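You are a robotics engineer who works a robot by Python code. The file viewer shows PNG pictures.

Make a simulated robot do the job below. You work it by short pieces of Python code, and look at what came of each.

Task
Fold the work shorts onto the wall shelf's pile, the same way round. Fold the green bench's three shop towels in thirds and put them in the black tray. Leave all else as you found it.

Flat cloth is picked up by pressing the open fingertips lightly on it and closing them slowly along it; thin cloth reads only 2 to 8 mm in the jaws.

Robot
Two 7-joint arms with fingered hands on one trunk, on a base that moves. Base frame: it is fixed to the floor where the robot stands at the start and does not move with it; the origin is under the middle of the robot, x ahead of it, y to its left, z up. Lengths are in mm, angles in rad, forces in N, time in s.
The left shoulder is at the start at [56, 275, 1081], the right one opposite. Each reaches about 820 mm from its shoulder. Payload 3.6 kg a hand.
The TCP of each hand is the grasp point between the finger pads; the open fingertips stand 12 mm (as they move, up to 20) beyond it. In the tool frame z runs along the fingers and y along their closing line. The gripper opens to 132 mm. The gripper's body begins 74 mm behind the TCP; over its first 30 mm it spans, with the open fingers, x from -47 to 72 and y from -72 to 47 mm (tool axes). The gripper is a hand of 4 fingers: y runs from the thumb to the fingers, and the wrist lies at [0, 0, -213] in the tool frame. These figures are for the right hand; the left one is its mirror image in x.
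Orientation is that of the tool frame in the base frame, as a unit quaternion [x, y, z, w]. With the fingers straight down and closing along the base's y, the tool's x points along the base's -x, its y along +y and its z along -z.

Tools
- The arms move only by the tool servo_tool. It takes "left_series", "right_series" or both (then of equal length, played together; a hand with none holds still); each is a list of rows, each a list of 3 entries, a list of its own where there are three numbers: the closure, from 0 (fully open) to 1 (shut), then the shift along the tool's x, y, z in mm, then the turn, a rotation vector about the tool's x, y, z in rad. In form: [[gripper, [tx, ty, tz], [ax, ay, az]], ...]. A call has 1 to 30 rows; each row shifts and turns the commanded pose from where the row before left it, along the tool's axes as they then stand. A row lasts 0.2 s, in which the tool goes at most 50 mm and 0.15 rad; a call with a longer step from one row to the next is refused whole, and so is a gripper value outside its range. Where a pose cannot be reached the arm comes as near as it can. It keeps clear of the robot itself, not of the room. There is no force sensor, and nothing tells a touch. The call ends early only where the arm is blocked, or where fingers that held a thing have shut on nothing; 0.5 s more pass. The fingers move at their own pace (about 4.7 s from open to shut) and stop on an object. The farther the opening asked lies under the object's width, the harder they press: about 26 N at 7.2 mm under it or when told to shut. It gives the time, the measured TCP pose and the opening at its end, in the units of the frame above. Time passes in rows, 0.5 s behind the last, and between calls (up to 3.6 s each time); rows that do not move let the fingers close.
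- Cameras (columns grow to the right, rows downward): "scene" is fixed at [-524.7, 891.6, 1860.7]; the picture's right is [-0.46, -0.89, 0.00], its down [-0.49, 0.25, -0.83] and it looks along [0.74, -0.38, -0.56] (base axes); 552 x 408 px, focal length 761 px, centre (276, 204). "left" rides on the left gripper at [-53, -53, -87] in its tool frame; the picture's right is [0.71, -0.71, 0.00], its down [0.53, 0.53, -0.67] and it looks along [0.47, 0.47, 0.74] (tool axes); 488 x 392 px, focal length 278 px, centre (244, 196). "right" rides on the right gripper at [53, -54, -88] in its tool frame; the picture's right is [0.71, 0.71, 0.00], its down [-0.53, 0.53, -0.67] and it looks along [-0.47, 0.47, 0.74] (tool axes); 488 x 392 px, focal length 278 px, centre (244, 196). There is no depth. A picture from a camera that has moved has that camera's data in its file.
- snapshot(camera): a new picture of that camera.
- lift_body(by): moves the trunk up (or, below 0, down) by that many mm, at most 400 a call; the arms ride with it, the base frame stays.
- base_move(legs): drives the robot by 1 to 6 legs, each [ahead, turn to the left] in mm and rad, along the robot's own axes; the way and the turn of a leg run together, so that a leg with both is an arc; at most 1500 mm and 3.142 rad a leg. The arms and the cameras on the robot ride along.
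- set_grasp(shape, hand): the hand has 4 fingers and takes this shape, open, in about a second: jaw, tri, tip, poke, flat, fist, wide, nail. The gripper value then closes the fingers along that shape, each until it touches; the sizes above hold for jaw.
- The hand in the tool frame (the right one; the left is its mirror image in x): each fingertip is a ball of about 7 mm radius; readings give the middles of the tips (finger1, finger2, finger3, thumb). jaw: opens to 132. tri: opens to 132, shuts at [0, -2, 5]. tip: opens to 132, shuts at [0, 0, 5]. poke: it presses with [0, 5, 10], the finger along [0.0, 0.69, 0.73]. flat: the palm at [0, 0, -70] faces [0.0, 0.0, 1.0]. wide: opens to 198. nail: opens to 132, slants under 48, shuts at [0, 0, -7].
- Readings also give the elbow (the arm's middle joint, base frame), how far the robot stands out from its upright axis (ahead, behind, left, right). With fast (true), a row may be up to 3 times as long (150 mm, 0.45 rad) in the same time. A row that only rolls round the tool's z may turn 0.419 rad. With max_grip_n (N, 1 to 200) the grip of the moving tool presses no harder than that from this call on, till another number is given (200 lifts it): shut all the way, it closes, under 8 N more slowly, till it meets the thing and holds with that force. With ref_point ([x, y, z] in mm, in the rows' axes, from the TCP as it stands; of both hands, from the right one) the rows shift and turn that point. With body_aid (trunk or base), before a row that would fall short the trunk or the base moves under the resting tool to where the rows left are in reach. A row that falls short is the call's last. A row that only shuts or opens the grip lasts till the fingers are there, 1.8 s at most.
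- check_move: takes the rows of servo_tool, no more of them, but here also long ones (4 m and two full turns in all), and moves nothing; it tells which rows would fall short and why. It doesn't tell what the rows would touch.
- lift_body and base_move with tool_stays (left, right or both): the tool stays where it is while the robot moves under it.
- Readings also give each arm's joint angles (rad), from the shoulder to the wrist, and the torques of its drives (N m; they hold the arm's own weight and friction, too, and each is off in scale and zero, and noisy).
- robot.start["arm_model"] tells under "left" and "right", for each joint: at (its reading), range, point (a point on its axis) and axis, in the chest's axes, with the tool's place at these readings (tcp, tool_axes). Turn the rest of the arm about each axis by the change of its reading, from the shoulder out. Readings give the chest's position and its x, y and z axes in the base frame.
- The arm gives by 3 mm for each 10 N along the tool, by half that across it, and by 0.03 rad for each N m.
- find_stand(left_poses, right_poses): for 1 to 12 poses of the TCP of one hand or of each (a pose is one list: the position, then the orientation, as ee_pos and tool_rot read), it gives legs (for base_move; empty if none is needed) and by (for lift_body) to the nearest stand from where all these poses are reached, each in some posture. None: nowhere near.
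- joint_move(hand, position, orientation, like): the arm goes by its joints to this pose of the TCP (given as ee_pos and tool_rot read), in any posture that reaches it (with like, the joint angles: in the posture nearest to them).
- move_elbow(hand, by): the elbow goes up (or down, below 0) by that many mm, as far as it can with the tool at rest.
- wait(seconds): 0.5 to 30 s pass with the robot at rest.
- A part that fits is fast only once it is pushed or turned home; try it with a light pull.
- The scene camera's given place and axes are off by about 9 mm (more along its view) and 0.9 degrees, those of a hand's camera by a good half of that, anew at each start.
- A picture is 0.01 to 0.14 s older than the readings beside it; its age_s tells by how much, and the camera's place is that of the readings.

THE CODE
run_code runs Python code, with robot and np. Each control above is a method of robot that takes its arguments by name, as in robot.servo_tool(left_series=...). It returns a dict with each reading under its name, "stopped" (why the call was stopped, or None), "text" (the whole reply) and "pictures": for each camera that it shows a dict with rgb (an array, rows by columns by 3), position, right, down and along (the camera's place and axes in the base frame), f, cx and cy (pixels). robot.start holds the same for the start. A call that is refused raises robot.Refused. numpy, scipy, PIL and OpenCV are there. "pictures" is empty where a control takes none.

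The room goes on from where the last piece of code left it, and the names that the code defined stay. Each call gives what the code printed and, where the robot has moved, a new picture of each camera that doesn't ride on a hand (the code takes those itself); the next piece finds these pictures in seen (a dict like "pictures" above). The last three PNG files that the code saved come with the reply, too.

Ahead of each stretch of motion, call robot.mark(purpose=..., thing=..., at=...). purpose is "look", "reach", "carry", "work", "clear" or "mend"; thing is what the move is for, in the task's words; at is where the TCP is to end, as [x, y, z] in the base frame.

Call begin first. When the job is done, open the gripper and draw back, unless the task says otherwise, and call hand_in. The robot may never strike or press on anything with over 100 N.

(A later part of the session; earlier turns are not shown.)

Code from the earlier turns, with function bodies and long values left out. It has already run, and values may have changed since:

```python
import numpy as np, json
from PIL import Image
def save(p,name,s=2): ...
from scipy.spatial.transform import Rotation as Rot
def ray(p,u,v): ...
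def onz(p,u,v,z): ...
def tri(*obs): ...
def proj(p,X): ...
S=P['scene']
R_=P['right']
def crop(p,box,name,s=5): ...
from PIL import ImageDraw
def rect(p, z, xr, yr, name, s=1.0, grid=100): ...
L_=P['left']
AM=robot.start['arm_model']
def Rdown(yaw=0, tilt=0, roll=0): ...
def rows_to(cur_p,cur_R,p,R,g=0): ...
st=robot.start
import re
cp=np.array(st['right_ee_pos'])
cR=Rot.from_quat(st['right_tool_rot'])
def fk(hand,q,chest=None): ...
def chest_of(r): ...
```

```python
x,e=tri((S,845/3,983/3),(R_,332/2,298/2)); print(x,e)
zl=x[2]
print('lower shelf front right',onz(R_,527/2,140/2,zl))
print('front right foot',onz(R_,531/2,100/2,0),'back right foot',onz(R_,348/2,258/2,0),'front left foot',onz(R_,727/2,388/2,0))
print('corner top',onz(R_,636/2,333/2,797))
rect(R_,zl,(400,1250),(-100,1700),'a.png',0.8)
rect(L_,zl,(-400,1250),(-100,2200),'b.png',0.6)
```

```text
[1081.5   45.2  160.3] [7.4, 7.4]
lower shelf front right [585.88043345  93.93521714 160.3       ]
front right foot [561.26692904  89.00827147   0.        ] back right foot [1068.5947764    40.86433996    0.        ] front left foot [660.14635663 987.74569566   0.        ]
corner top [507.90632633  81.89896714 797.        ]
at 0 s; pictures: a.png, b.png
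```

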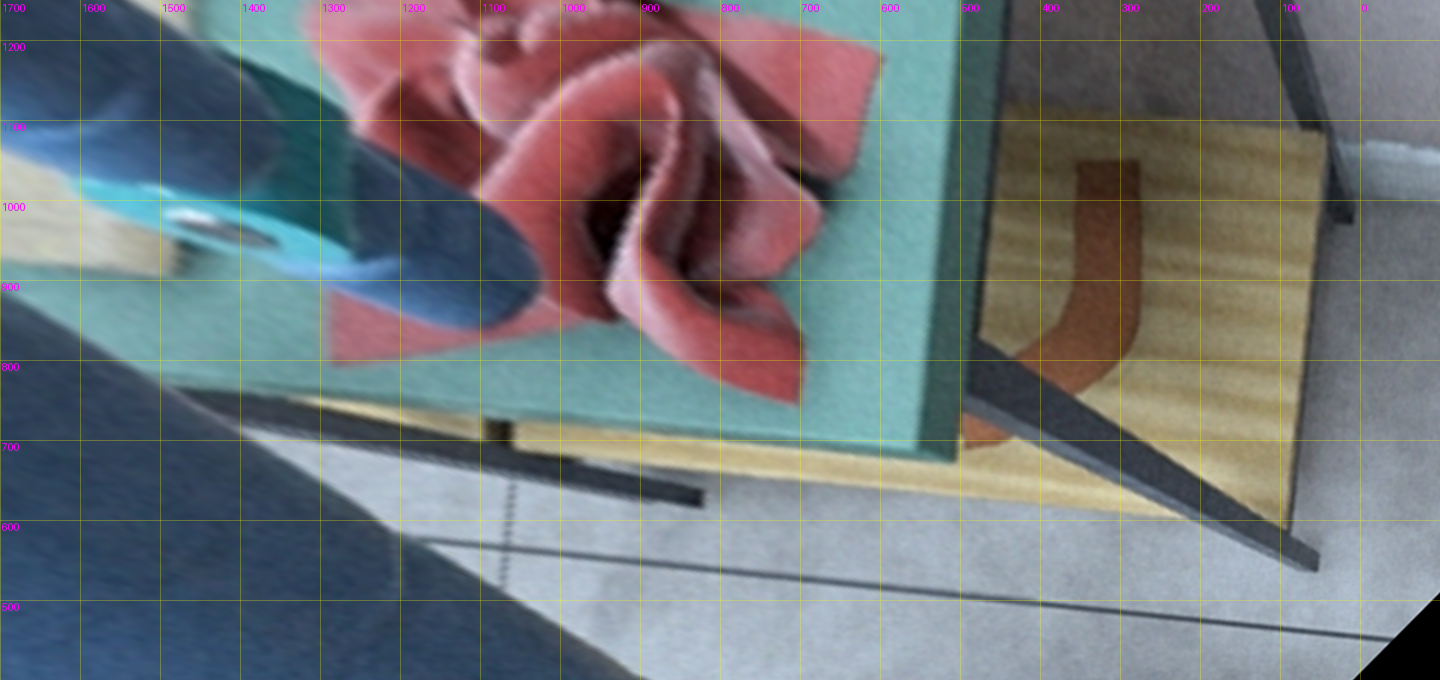

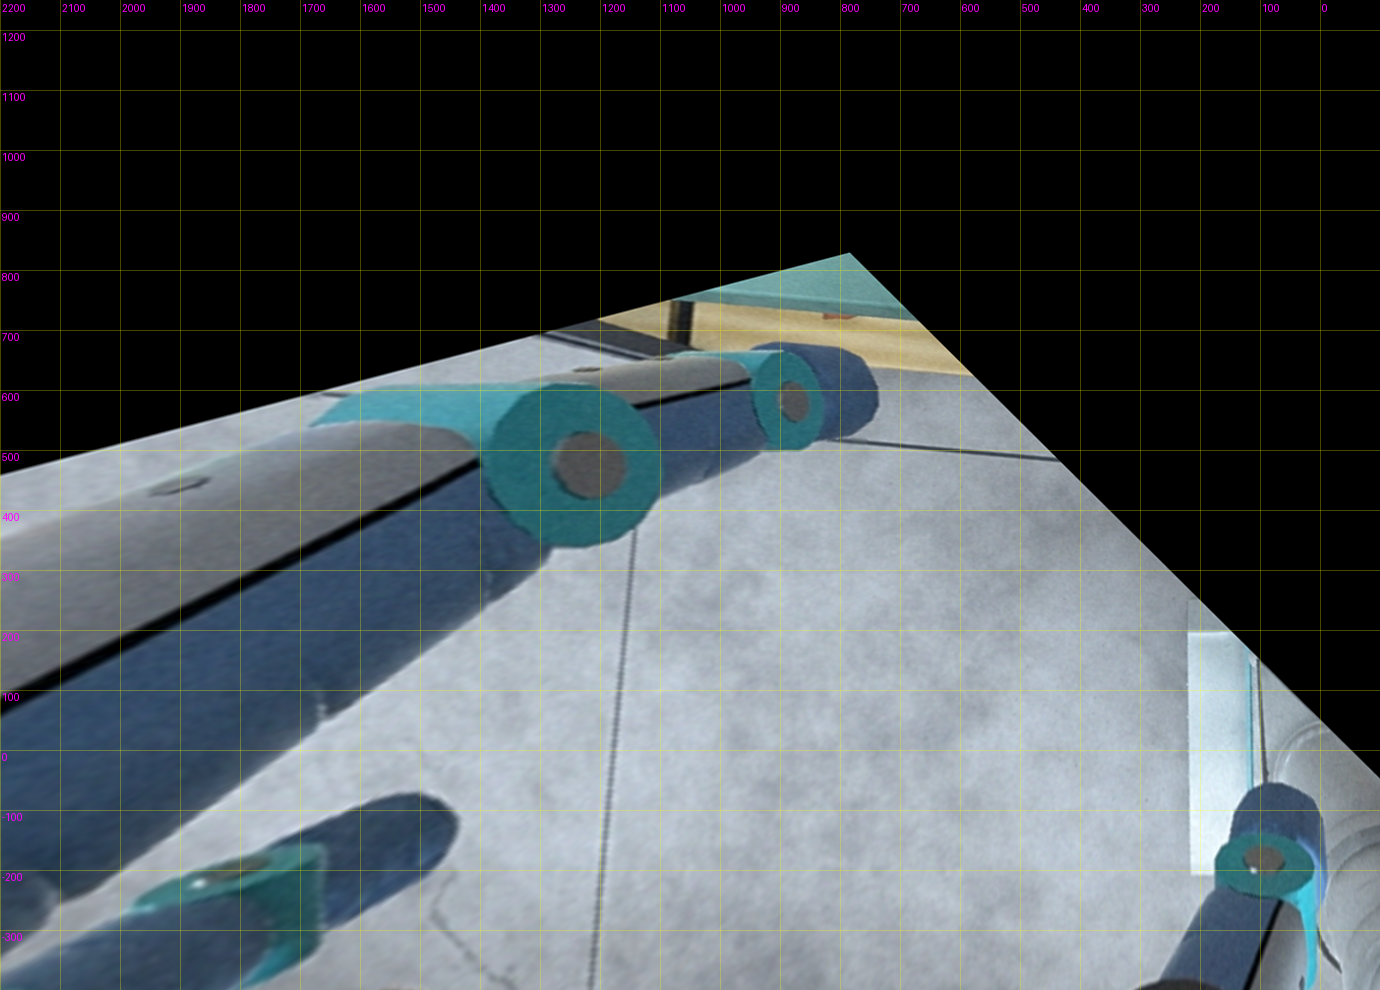

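```python
TH=-0.102; O=np.array([510.,83.,0.]); ZB=797.
RB=Rot.from_euler('z',TH)
def B2W(p): return O+RB.apply(np.array(p,float))
def W2B(p): return RB.inv().apply(np.array(p,float)-O)
for n,(u,v) in dict(crotch=(237,850),rhem_out=(733,903),rhem_in=(335,1003),lhem_in=(229,1031),rwaist=(410,587),rwaist_low=(424,612),wc=(190,678),hip=(612,757),benchfront1=(0,1140),benchfront2=(880,905),benchback1=(0,625),benchback2=(838,462)).items():
    print(n,W2B(onz(S,u/3,v/3,ZB)).round())
for n,(u,v) in dict(sf1=(993,237),sf2=(0,403),sb1=(342,163),sb2=(50,207),trayFL=(425,297),trayFR=(908,215)).items():
    print(n,W2B(onz(S,u/3,v/3,1150)).round())
def corners(c,th):
    f=np.array([np.cos(th),np.sin(th)]);l=np.array([-f[1],f[0]])
    return [np.array(c)+a*250*f+b*215*l for a in(1,-1) for b in (1,-1)]
res=[]
for thd in range(-75,76,5):
    th=np.radians(thd);f=np.array([np.cos(th),np.sin(th)]);l=np.array([-f[1],f[0]])
    cu=30-max(c[0] for c in corners([0,0],th))
    for v0 in range(300,1100,20):
        c=np.array([cu,v0]);sl=c+75*f+275*l;sr=c+75*f-275*l
        for drag in (0,70):
          for far in 'LR':
            sf,sn=(sl,sr) if far=='L' else (sr,sl)
            d=lambda s,p:np.linalg.norm(s-np.array(p))
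            g=max(d(sf,(480-drag,830)),d(sn,(85-drag,935))); e=max(d(sf,(480-drag,440)),d(sn,(85-drag,337)))
            res.append((drag,far,thd,round(cu),v0,round(g),round(e)))
for drag in (0,70):
    r=[x for x in res if x[0]==drag and x[5]<=590]; r.sort(key=lambda x:x[6]); print(r[:6])
```

```text
crotch [237. 635. 797.]
rhem_out [ 52. 319. 797.]
rhem_in [ 53. 600. 797.]
lhem_in [ 52. 670. 797.]
rwaist [536. 441. 797.]
rwaist_low [494. 439. 797.]
wc [468. 635. 797.]
hip [245. 349. 797.]
benchfront1 [  7. 818. 797.]
benchfront2 [ 13. 223. 797.]
benchback1 [602. 771. 797.]
benchback2 [602.  24. 797.]
sf1 [ 302.   19. 1150.]
sf2 [ 301.  727. 1150.]
sb1 [ 616.  442. 1150.]
sb2 [ 612.  666. 1150.]
trayFL [ 355.  434. 1150.]
trayFR [ 361.   62. 1150.]
[(0, 'R', 60, -281, 580, 587, 721), (0, 'R', 60, -281, 600, 582, 733), (0, 'L', -75, -242, 940, 590, 735), (0, 'R', 65, -271, 620, 588, 739), (0, 'R', 75, -242, 660, 588, 739), (0, 'R', 70, -258, 640, 590, 741)]
[(70, 'L', -75, -242, 780, 585, 586), (70, 'L', -65, -271, 820, 585, 586), (70, 'L', -70, -258, 800, 587, 587), (70, 'R', 65, -271, 460, 581, 589), (70, 'R', 75, -242, 500, 582, 590), (70, 'R', 70, -258, 480, 583, 592)]
at 0 s; pictures: none, as the robot has not moved
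```

```python
for drag in (50,100,140):
  print('drag',drag)
  for thd in (0,-15,-25,-35,-45,-55):
    th=np.radians(thd);f=np.array([np.cos(th),np.sin(th)]);l=np.array([-f[1],f[0]])
    cu=30-max(c[0] for c in corners([0,0],th)); best=None
    for v0 in range(500,1000,10):
        c=np.array([cu,v0]);sl=c+75*f+275*l;sr=c+75*f-275*l
        d=lambda s,p:np.linalg.norm(s-np.array(p))
        un=max(85-drag,25)
        pts=[(505-drag,812),(un,925),(505-drag,458),(un,345)]
        g=max(d(sl,pts[0]),d(sr,pts[1])); e=max(d(sl,pts[2]),d(sr,pts[3]))
        if g<=580 and (best is None or e<best[0]): best=(round(e),round(g),round(cu),v0,[(round((p-c)@f),round((p-c)@l)) for p in map(np.array,pts)])
    print(thd,best)
```

```text
drag 50
0 None
-15 None
-25 None
-35 (755, 576, -298, 810, [(616, 434), (207, 285), (819, 144), (540, -190)])
-45 (728, 580, -299, 840, [(553, 513), (176, 296), (803, 263), (586, -114)])
-55 (697, 576, -290, 870, [(475, 577), (141, 297), (765, 374), (616, -35)])
drag 100
0 (722, 576, -220, 650, [(625, 162), (245, 275), (625, -192), (245, -305)])
-15 (726, 578, -267, 710, [(623, 272), (227, 283), (714, -69), (377, -277)])
-25 (727, 574, -287, 760, [(606, 340), (213, 282), (755, 19), (459, -244)])
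-35 (713, 575, -298, 800, [(569, 413), (193, 288), (772, 123), (526, -187)])
-45 (687, 578, -299, 830, [(510, 485), (162, 296), (761, 235), (572, -114)])
-55 (648, 577, -290, 850, [(429, 547), (119, 301), (719, 344), (594, -32)])
drag 140
0 (692, 576, -220, 650, [(585, 162), (245, 275), (585, -192), (245, -305)])
-15 (698, 578, -267, 710, [(584, 262), (227, 283), (676, -80), (377, -277)])
-25 (699, 574, -287, 760, [(569, 323), (213, 282), (719, 2), (459, -244)])
-35 (687, 575, -298, 800, [(536, 390), (193, 288), (739, 100), (526, -187)])
-45 (661, 578, -299, 830, [(482, 457), (162, 296), (732, 206), (572, -114)])
-55 (623, 577, -290, 850, [(407, 514), (119, 301), (697, 311), (594, -32)])
at 0 s; pictures: none, as the robot has not moved
```

```python
lp=np.array(st['left_ee_pos']);lR=Rot.from_quat(st['left_tool_rot'])
def chk(x,y,z,R,lpos=(600,420,810)):
    tx=robot.check_move(right_series=rows_to(cp,cR,[x,y,z],R),left_series=rows_to(lp,lR,lpos,Rdown()))['text']
    return tx
for x in (200,250,300,350,400,450):
    out=[]
    for y in range(0,351,50):
        tx=chk(x,y,802,Rdown(0,0,0.8))
        out.append(f"{y}:{'ok' if tx.startswith('every') else tx.split('(row 1: ')[1][:28]}")
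    print(x,out)
```

```text
200 ['0:ok', '50:the arm would meet the robot', '100:ok', '150:the arm would meet the robot', '200:the arm would meet the robot', '250:the arm would meet the robot', '300:the arm would meet the robot', '350:the arm would meet the robot']
250 ['0:ok', '50:ok', '100:ok', '150:the arm would meet the robot', '200:the arm would meet the robot', '250:the arm would meet the robot', '300:the arm would meet the robot', '350:the arm would meet the robot']
300 ['0:ok', '50:ok', '100:ok', '150:the arm would meet the robot', '200:the arm would meet the robot', '250:the arm would meet the robot', '300:the arm would meet the robot', '350:the arm would meet the robot']
350 ['0:ok', '50:ok', '100:ok', '150:the arm would meet the robot', '200:the arm would meet the robot', '250:the arm would meet the robot', '300:the arm would meet the robot', '350:the arm would meet the robot']
400 ['0:ok', '50:ok', '100:ok', '150:the arm would meet the robot', '200:the arm would meet the robot', '250:the arm would meet the robot', '300:the arm would meet the robot', '350:the arm would meet the robot']
450 ['0:ok', '50:ok', '100:ok', '150:the arm would meet the robot', '200:the arm would meet the robot', '250:the arm would meet the robot', '300:the arm would meet the robot', '350:the arm would meet the robot']
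at 0 s; pictures: scene
```

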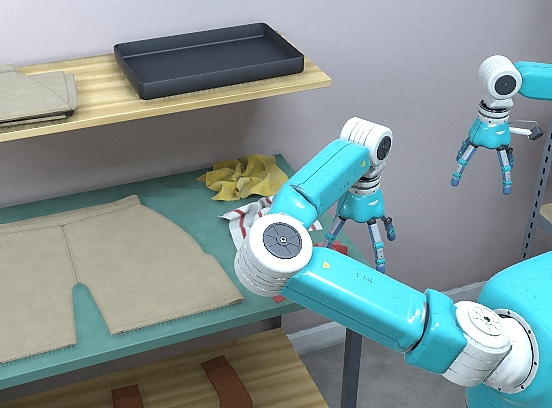

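```python
print(chk(300,200,802,Rdown(0,0,0.8)))
print(chk(300,200,802,Rdown(0,0,0.8),lpos=(200,700,900)))
# two rows: left goes away first
def two(x,y,z,R,lpos):
    l=rows_to(lp,lR,lpos,Rdown())+[[0,[0,0,0],[0,0,0]]]
    r=[[0,[0,0,0],[0,0,0]]]+rows_to(cp,cR,[x,y,z],R)
    return robot.check_move(left_series=l,right_series=r)['text']
print(two(300,200,802,Rdown(0,0,0.8),(400,650,900)))
for x in (200,250,300,350):
    out=[]
    for y in range(0,301,50):
        tx=two(x,y,802,Rdown(0,0,0.8),(550,500,810))
        out.append(f"{y}:{'ok' if tx.startswith('every') else tx.split(': ',2)[2][:28]}")
    print(x,out)
```

```text
right hand would fall short: row 1 (row 1: the arm would meet the robot's body; short by 81.0 mm and 0.157 rad; no clear posture reaches the last pose from here; it does with the tool turned by [0.367, 0.384, 0.0] rad about the base axes; with body_aid the robot looks for a place from which the rows are in reach)
left fingertips at the last pose, as now bent (base frame): [[672.0, 420.0, 807.0], [599.0, 493.0, 807.0], [526.0, 420.0, 807.0], [599.0, 347.0, 807.0]]
right fingertips at the last pose, as now bent (base frame): [[249.0, 148.0, 798.0], [248.0, 250.0, 798.0], [349.0, 251.0, 798.0], [352.0, 149.0, 798.0]]
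right hand would fall short: row 1 (row 1: the arm would meet the robot's body; short by 84.0 mm and 0.157 rad; no clear posture reaches the last pose from here; it does with the tool turned by [0.367, 0.384, 0.0] rad about the base axes; with body_aid the robot looks for a place from which the rows are in reach)
left fingertips at the last pose, as now bent (base frame): [[272.0, 700.0, 896.0], [199.0, 773.0, 896.0], [126.0, 700.0, 896.0], [199.0, 627.0, 896.0]]
right fingertips at the last pose, as now bent (base frame): [[249.0, 148.0, 798.0], [248.0, 250.0, 798.0], [349.0, 251.0, 798.0], [352.0, 149.0, 798.0]]
right hand would fall short: row 2 (row 2: the arm would meet the robot's body; short by 81.0 mm and 0.157 rad; no clear posture reaches the last pose from here; it does with the tool turned by [0.367, 0.384, 0.0] rad about the base axes; with body_aid the robot looks for a place from which the rows are in reach)
left fingertips at the last pose, as now bent (base frame): [[472.0, 650.0, 896.0], [399.0, 723.0, 896.0], [326.0, 650.0, 896.0], [399.0, 577.0, 896.0]]
right fingertips at the last pose, as now bent (base frame): [[249.0, 148.0, 798.0], [248.0, 250.0, 798.0], [349.0, 251.0, 798.0], [352.0, 149.0, 798.0]]
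200 ['0:ok', '50:the arm would meet the robot', '100:ok', '150:the arm would meet the robot', '200:the arm would meet the robot', '250:the arm would meet the robot', '300:the arm would meet the robot']
250 ['0:ok', '50:ok', '100:ok', '150:the arm would meet the robot', '200:the arm would meet the robot', '250:the arm would meet the robot', '300:the arm would meet the robot']
300 ['0:ok', '50:ok', '100:ok', '150:the arm would meet the robot', '200:the arm would meet the robot', '250:the arm would meet the robot', '300:the arm would meet the robot']
350 ['0:ok', '50:ok', '100:ok', '150:the arm would meet the robot', '200:the arm would meet the robot', '250:the arm would meet the robot', '300:the arm would meet the robot']
at 0 s; pictures: scene
```

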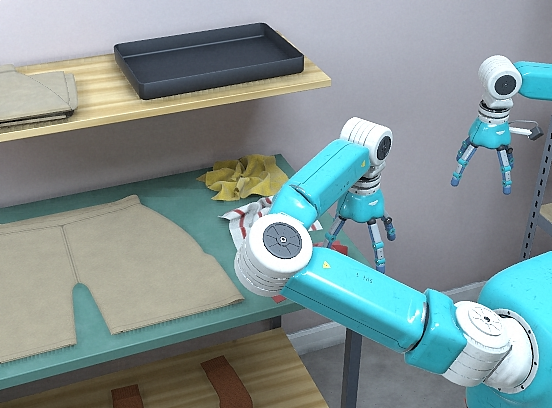

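```python
ST=dict(robot.start)
def upd(r):
    for k,v in r.items():
        if k not in('pictures',): ST[k]=v
    if r.get('stopped'): print('STOPPED',r['stopped'])
    return r
def basepose():
    x,y,h=ST['robot x, y, heading']; b=W2B([x,y,0]); return b[0],b[1],h-TH
def show():
    print('t',ST['clock'],'base',np.round(basepose(),3),'chest',W2B(ST['chest position']).round(),'travel',ST['trunk travel left (down, up)'])
    for h in('left','right'):
        a=fk(h,ST[h+'_joint angles'],chest_of(ST))[2]
        print(h,W2B(ST[h+'_ee_pos']).round(1),'w',ST[h+'_width'],'q',ST[h+'_joint angles'],'sh',W2B(a[1]).round(),'elb',W2B(a[3]).round(),'wr',W2B(a[5]).round())
PICS=[]
def snap(c,name=None,s=2):
    r=robot.snapshot(camera=c); p=dict(r['pictures'][c]); PICS.append(p); p['id']=len(PICS)-1; p['cam']=c
    p['W']={k:p[k] for k in('position','right','down','along')}
    p['position']=W2B(p['position'])
    for k in('right','down','along'): p[k]=RB.inv().apply(p[k])
    if name: save(p,name,s)
    return p
def toB(p):
    p=dict(p); p['position']=W2B(p['position'])
    for k in('right','down','along'): p[k]=RB.inv().apply(p[k])
    return p
S0=toB(S);R0=toB(R_)
tgt=B2W([-288,620,0]); x,y,h=ST['robot x, y, heading']
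a=np.arctan2(tgt[1]-y,tgt[0]-x); d=np.hypot(tgt[1]-y,tgt[0]-x)
print(a,d)
robot.mark(purpose='look',thing="wall shelf's pile",at=[469,-109,1302])
upd(robot.lift_body(by=260)); show()
robot.mark(purpose='reach',thing='work shorts',at=list(B2W([150,430,1302])))
upd(robot.base_move(legs=[[0,a-h],[d,0],[0,TH-0.17-a]])); show()
print(ST['stands out'],ST['chest axes'])
pr=snap('right','a.png'); pl=snap('left','b.png')
```

```text
1.1951450021667773 782.8947881457049
t 3.8 base [-4.99576e+02 -1.33764e+02  1.00000e-01] chest [-497. -134. 1317.] travel [-595.0, 81.0]
left [-151.9  162.6 1296.1] w 131.9 q [1.471, 1.196, -0.831, 1.979, -1.201, 1.932, -0.367] sh [-487.  146. 1335.] elb [-298.  386. 1401.] wr [-151.  162. 1510.]
right [ -21.  -195.4 1301.3] w 131.9 q [1.63, 0.621, -0.892, 1.429, 1.66, -2.0, -0.389] sh [-430. -405. 1338.] elb [-124. -437. 1395.] wr [ -23. -194. 1516.]
t 15.3 base [-2.87911e+02  6.72881e+02 -1.56000e-01] chest [-288.  670. 1317.] travel [-594.0, 82.0]
left [ 122.3  866.8 1296.4] w 131.9 q [1.475, 1.19, -0.831, 1.977, -1.201, 1.932, -0.361] sh [-206.  938. 1336.] elb [  40. 1120. 1402.] wr [ 122.  865. 1512.]
right [ 156.4  487.7 1302.7] w 131.9 q [1.63, 0.625, -0.89, 1.429, 1.662, -2.004, -0.389] sh [-292.  391. 1339.] elb [  -5.  281. 1396.] wr [ 155.  489. 1518.]
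[550.0, 250.0, 560.0, 420.0] [[0.9667, -0.2559, -0.0021], [0.2559, 0.9667, 0.0001], [0.002, -0.0006, 1.0]]
at 15 s; pictures: scene, a.png, b.png
```

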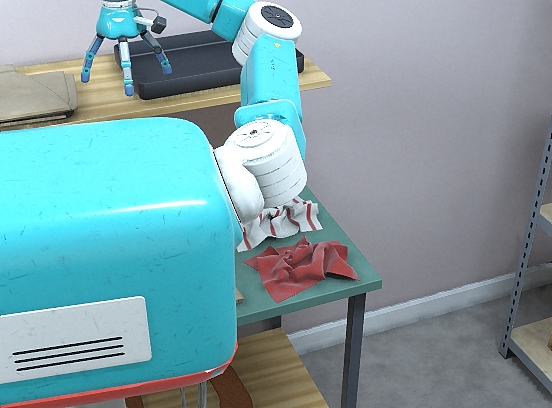

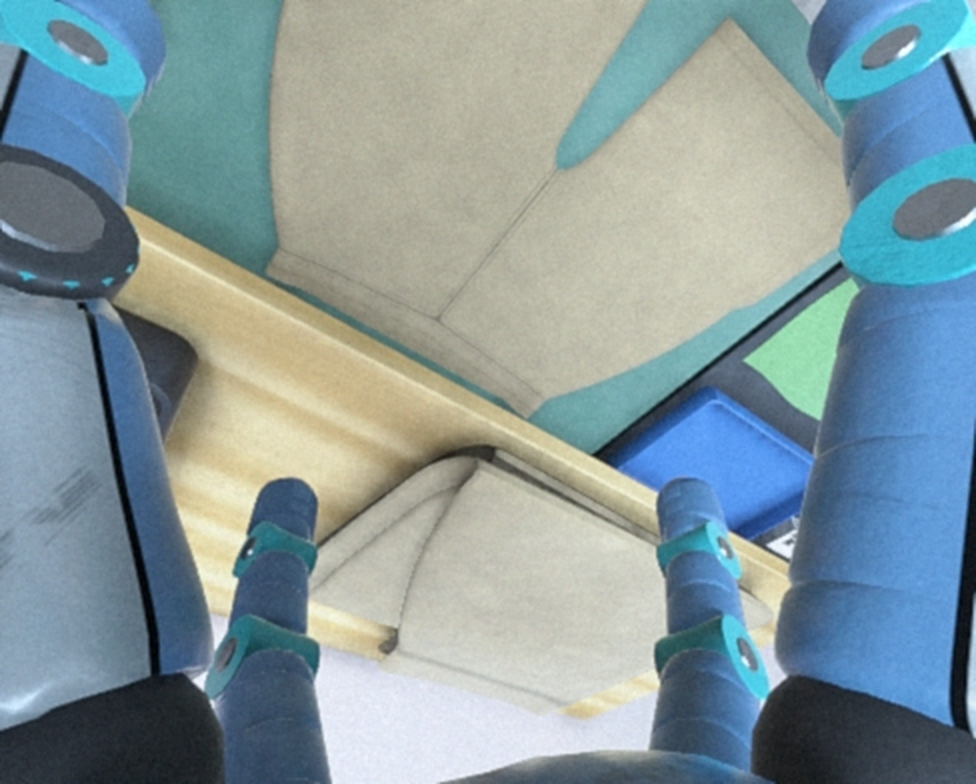

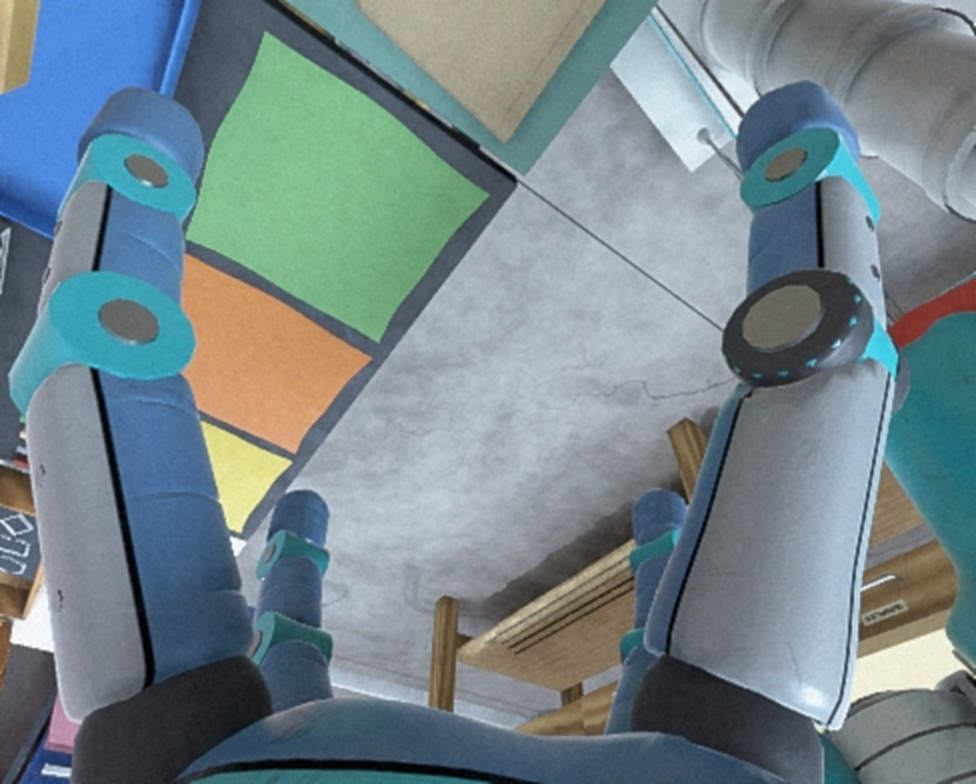

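```python
print('crotch',tri((S0,237/3,850/3),(pr,568/2,168/2)))
print('lhem_in',tri((S0,229/3,1031/3),(pr,730/2,18/2)))
print('wc',tri((S0,190/3,678/3),(pr,441/2,319/2)))
print('rwaist low',tri((S0,424/3,612/3),(pr,279/2,248/2)))
print('pile front right top',tri((S0,577/8,40+555/8),(pr,478/2,458/2)))
print('pile hem corner',tri((S0,510/8,40+250/8),(pr,314/2,590/2)))
print('pile waist',tri((S0,128/8,40+255/8),(pr,400/2,628/2)))
print('pile front low',tri((S0,528/8,40+610/8),(pr,496/2,449/2)))
print('H',onz(pl,506/2,142/2,797),'corner',onz(pl,525/2,175/2,797))
rect(pr,797,(-50,700),(200,1200),'a.png',1.3)
rect(pr,1168,(250,700),(400,1050),'b.png',2.2)
crop(pr,(140,210,400,370),'c.png',6)
```

```text
crotch (array([218.9, 632.9, 809.6]), [3.1, 3.1])
lhem_in (array([ 38.5, 664.8, 806.1]), [5.6, 5.6])
wc (array([460.2, 632.5, 799.7]), [3.7, 3.7])
rwaist low (array([490.4, 431.4, 797.2]), [7.8, 7.8])
pile front right top (array([ 296.4,  582.6, 1177.7]), [2.8, 2.8])
pile hem corner (array([ 502. ,  571.3, 1172.4]), [2.0, 2.0])
pile waist (array([ 540.4,  668.4, 1165.7]), [6.8, 6.8])
pile front low (array([ 296.5,  595.9, 1164.3]), [3.6, 3.6])
H [ 37.35651539 950.13304635 797.        ] corner [8.76440567e-01 9.64815515e+02 7.97000000e+02]
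at 15 s; pictures: a.png, b.png, c.png
```

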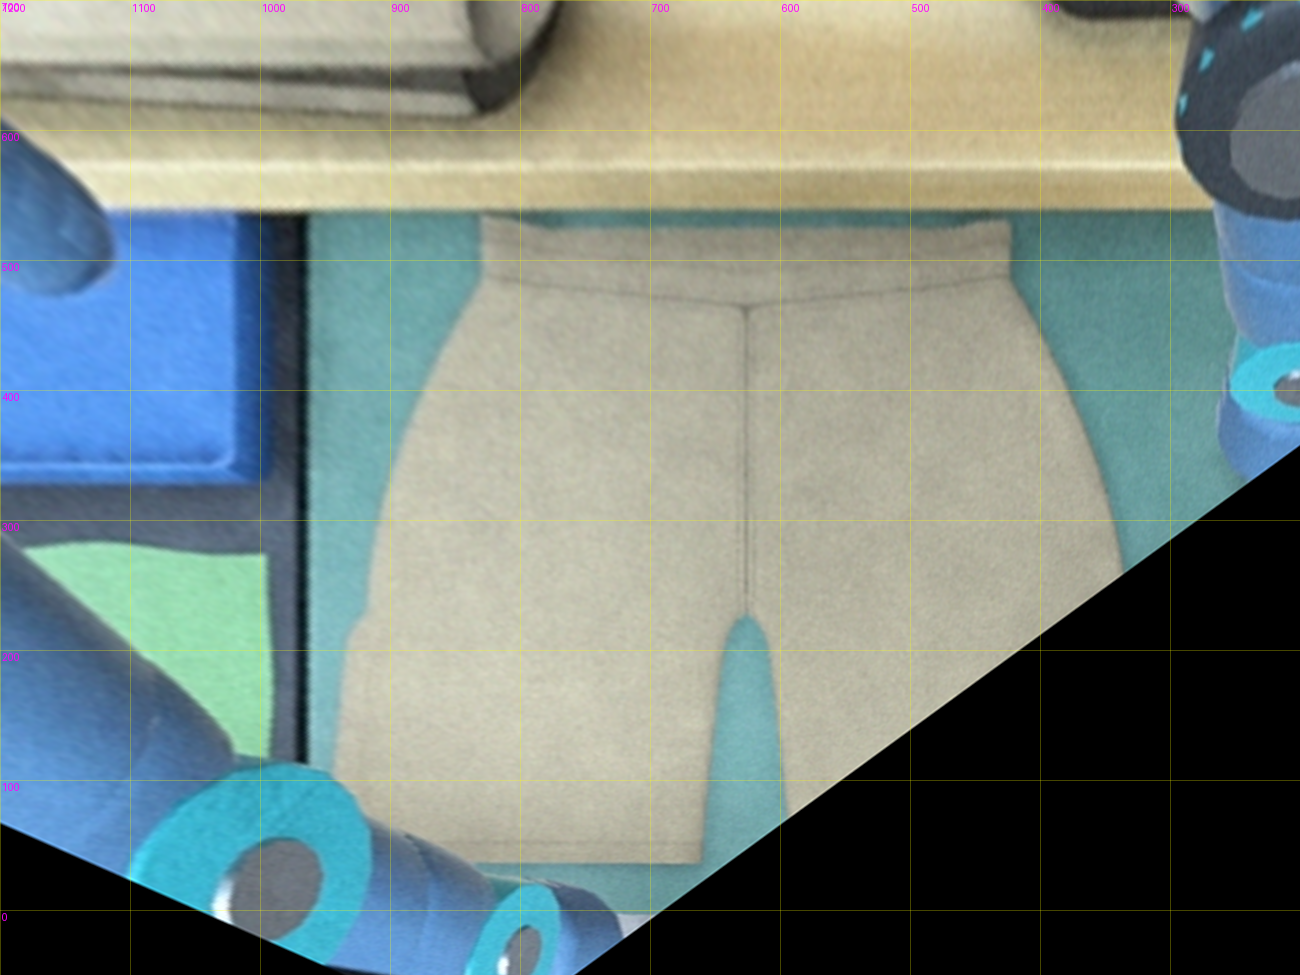

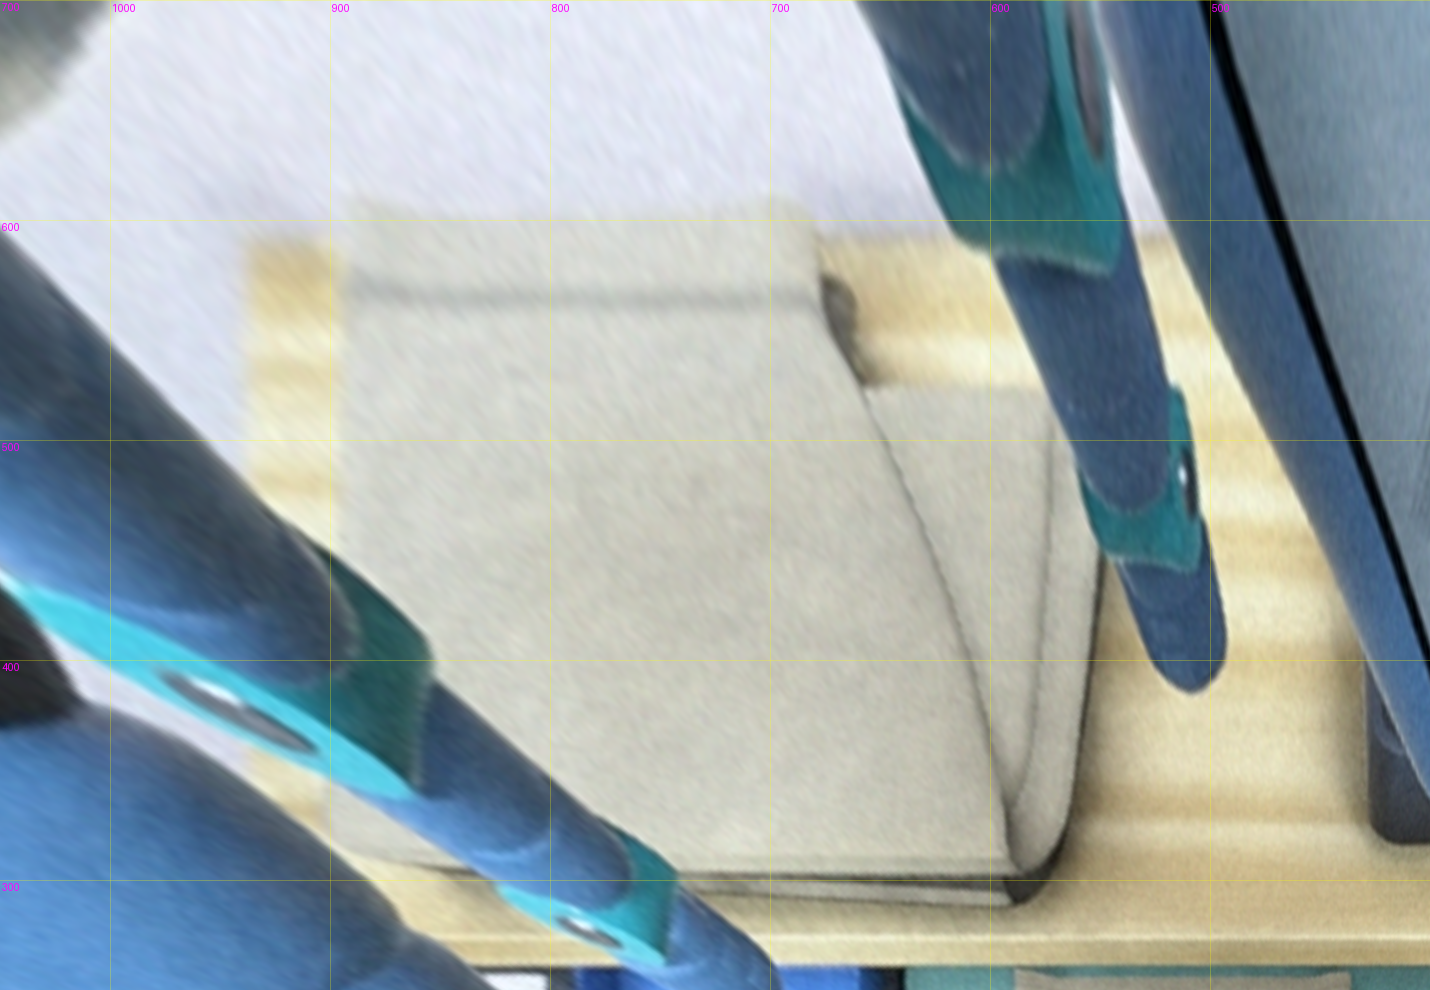

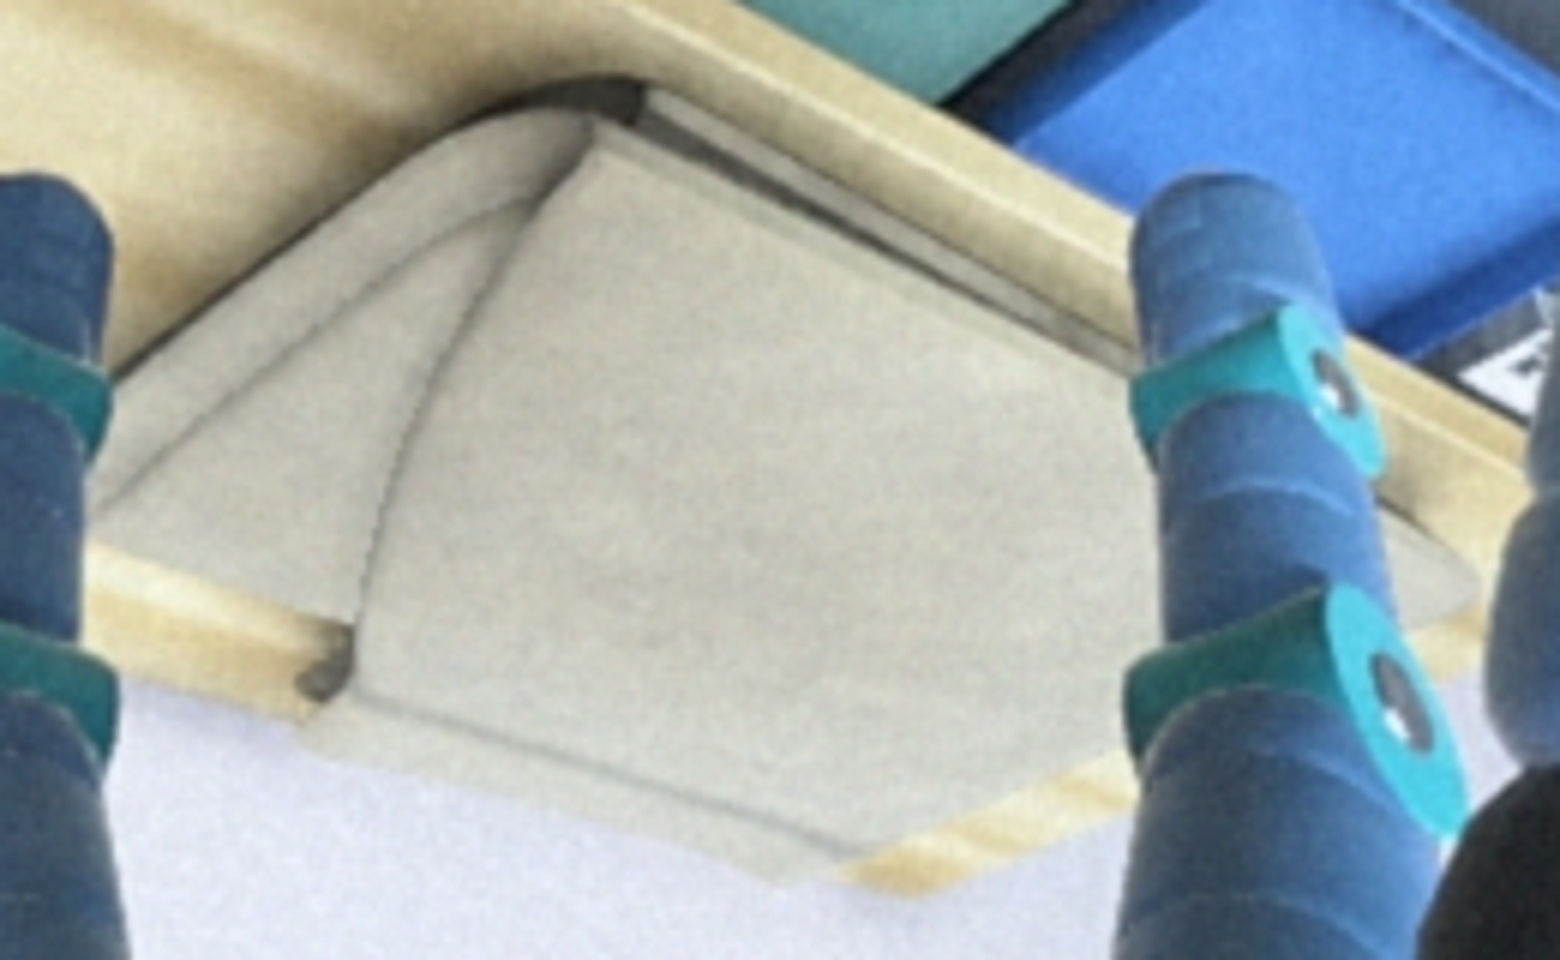

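```python
def tool_of(hand,r=None):
    r=r or ST
    return W2B(r[hand+'_ee_pos']), RB.inv()*Rot.from_quat(r[hand+'_tool_rot'])
def overlay(p,pts,name,s=3,box=None,rad=None):
    im=Image.fromarray(p['rgb']); box=box or (0,0,im.width,im.height); im=im.crop(box); im=im.resize((im.width*s,im.height*s),Image.BICUBIC); d=ImageDraw.Draw(im)
    for X in pts:
        u,v=(proj(p,X)-box[:2])*s; r=(rad*p['f']/((X-p['position'])@p['along'])*s) if rad else 4
        d.ellipse([u-r,v-r,u+r,v+r],outline=(255,0,0)); d.point([u,v],fill=(255,0,0))
    im.save(name)
for h,p,n in(('right',pr,'a.png'),('left',pl,'b.png')):
    t,R=tool_of(h); tips=t+R.apply(np.array(ST[h+'_fingertips'])); print(h,ST[h+'_fingertips'],[proj(p,x).round(1)*3 for x in tips])
    overlay(p,tips,n,3,rad=7)
```

```text
right [[72.1, 0.0, 4.7], [-0.1, 71.9, 5.2], [-71.4, 0.5, 4.5], [0.1, -72.6, 5.2]] [array([1230.6,  164.1]), array([1006.2,  764.1]), array([456. , 765.9]), array([225.3, 156.9])]
left [[-72.9, 0.0, 5.1], [-0.6, 73.4, 4.5], [73.3, 0.7, 4.9], [0.8, -73.5, 4.8]] [array([222.9, 155.7]), array([445.5, 766.5]), array([1006.5,  766.8]), array([1241.4,  157.5])]
at 15 s; pictures: a.png, b.png
```

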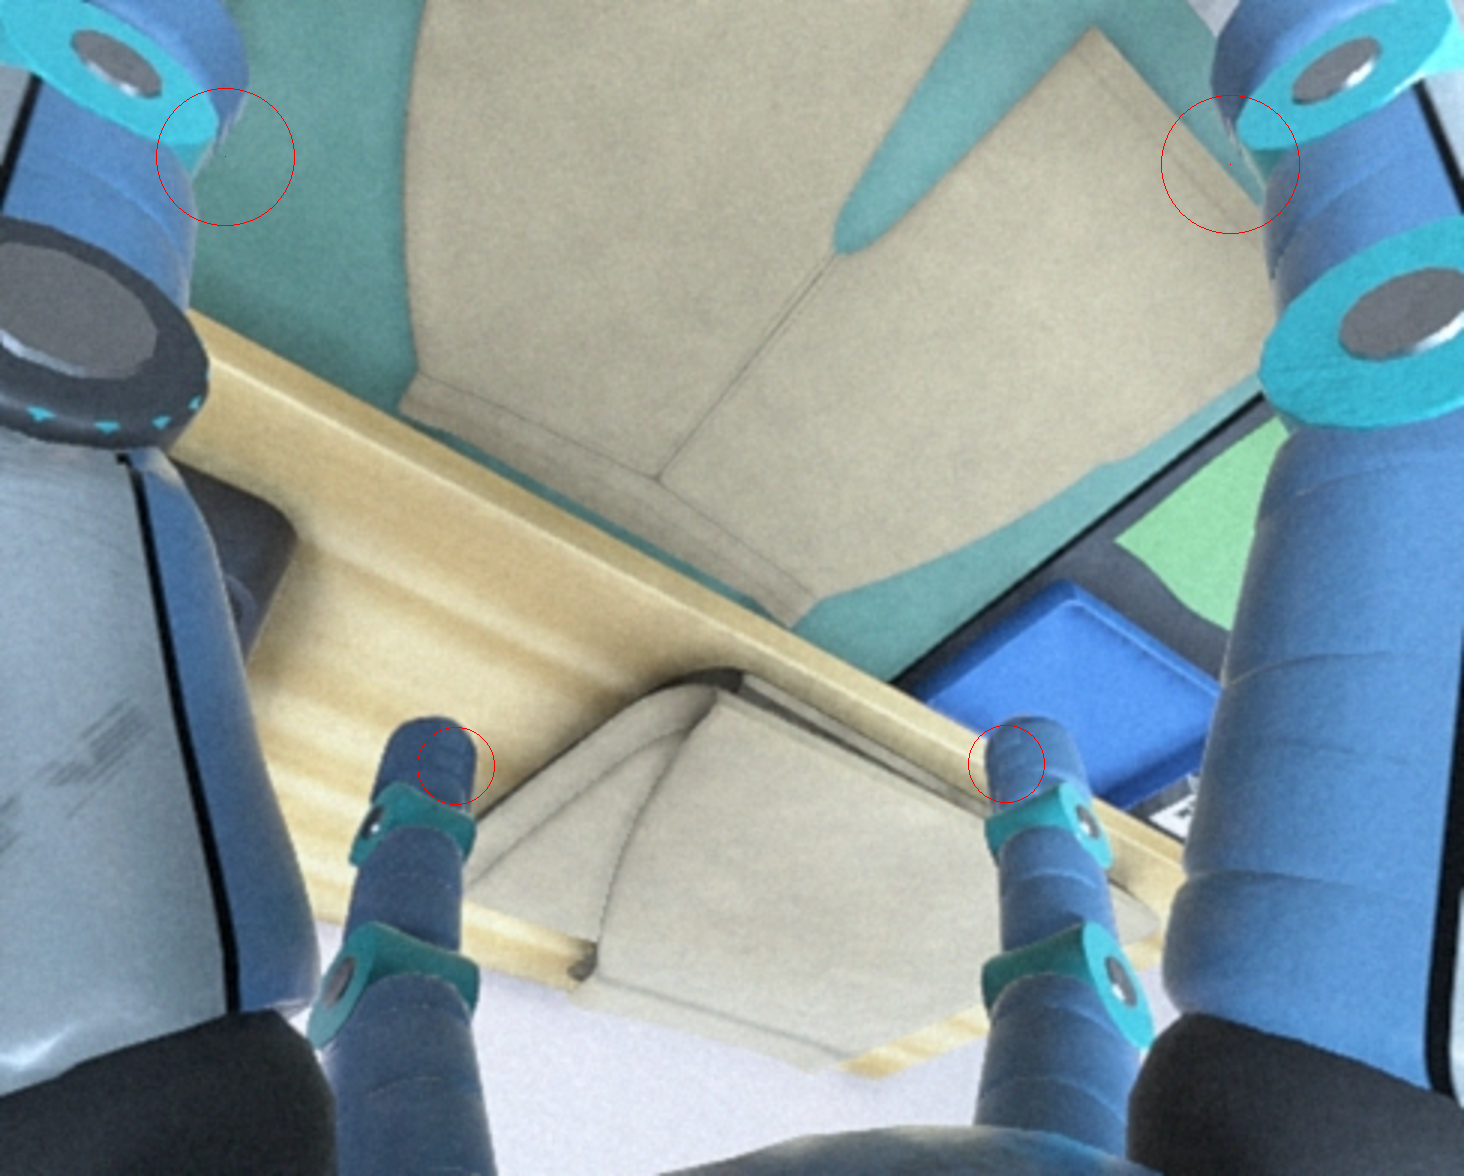

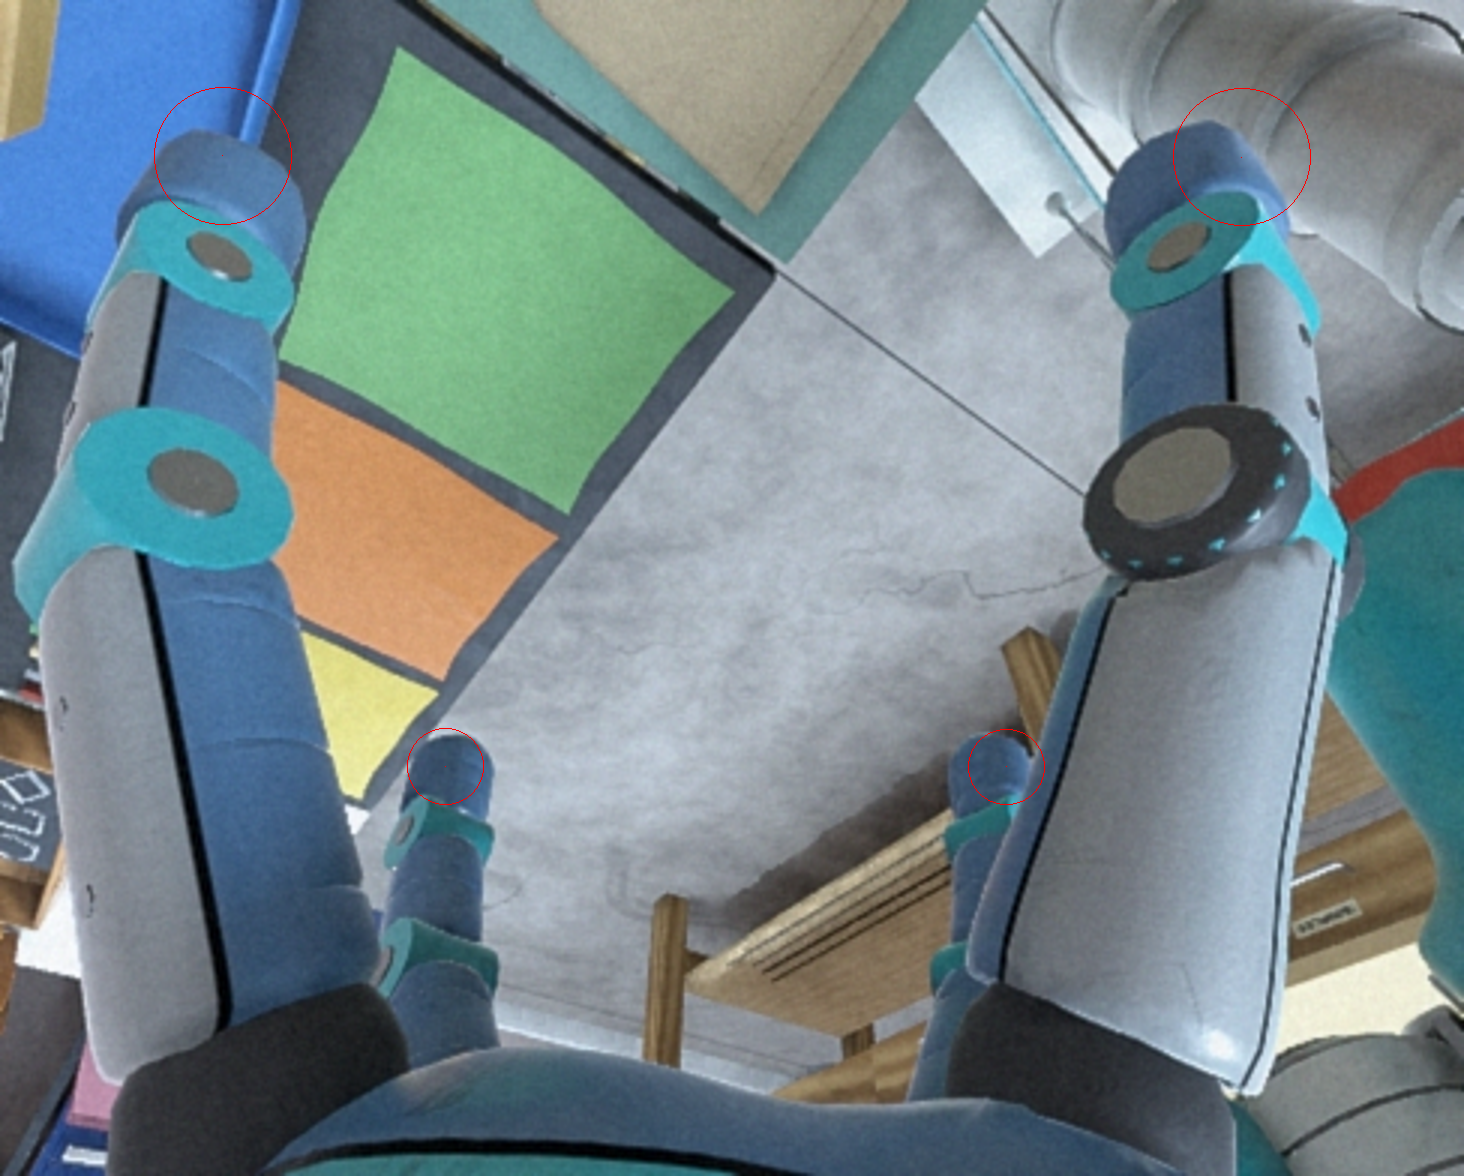

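```python
from scipy.optimize import least_squares
CAL={'scene':np.zeros(6),'left':np.zeros(6),'right':np.zeros(6)}
def corr(p,c=None):
    if 'nom' not in p: p['nom']={k:np.array(p[k],float) for k in('position','right','down','along')}
    c=CAL[p['cam']] if c is None else c; n=p['nom']
    M=np.stack([n['right'],n['down'],n['along']],1)
    U,_,Vt=np.linalg.svd(M); M=U@Vt
    M2=M@Rot.from_rotvec(c[3:]).as_matrix()
    q=dict(p); q['position']=n['position']+M@c[:3]; q['right'],q['down'],q['along']=M2.T
    return q
S0['cam']='scene';R0['cam']='right';L0=toB(L_);L0['cam']='left'
S1=toB(seen['scene']) if 'scene' in seen else None
S1=snap('scene'); 
crop(S1,(60,0,200,110),'a.png',8); crop(S1,(220,170,400,330),'b.png',7)
KN=[] # known-point observations (pic, X, u, v, sigma px)
t,R=tool_of('right'); tp=t+R.apply(np.array(ST['right_fingertips']))
for X,(u,v),s in zip(tp,[(1310,55),(1030,757),(432,757),(150,45)],(4,1.2,1.2,4)): KN.append((pr,X,u/3,v/3,s))
print([proj(S1,x).round(1) for x in tp]); tpR1=tp
t,R=tool_of('left'); tp=t+R.apply(np.array(ST['left_fingertips']))
for X,(u,v),s in zip(tp,[(210,205),(448,773),(990,770),(1197,197)],(3,1.2,1.2,3)): KN.append((pl,X,u/3,v/3,s))
for h in('left','right'):
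    t,R=tool_of(h,robot.start); tp=t+R.apply(np.array(robot.start[h+'_fingertips'])); print(h,[(proj(S0,x)*3).round() for x in tp])
```

```text
[array([131.6,  91.3]), array([88.2, 78.3]), array([126.8,  58.6]), array([170. ,  70.7])]
left [array([1019.,  691.]), array([977., 786.]), array([1151.,  821.]), array([1186.,  720.])]
right [array([1538.,  574.]), array([1382.,  550.]), array([1399.,  477.]), array([1547.,  499.])]
at 15 s; pictures: a.png, b.png
```

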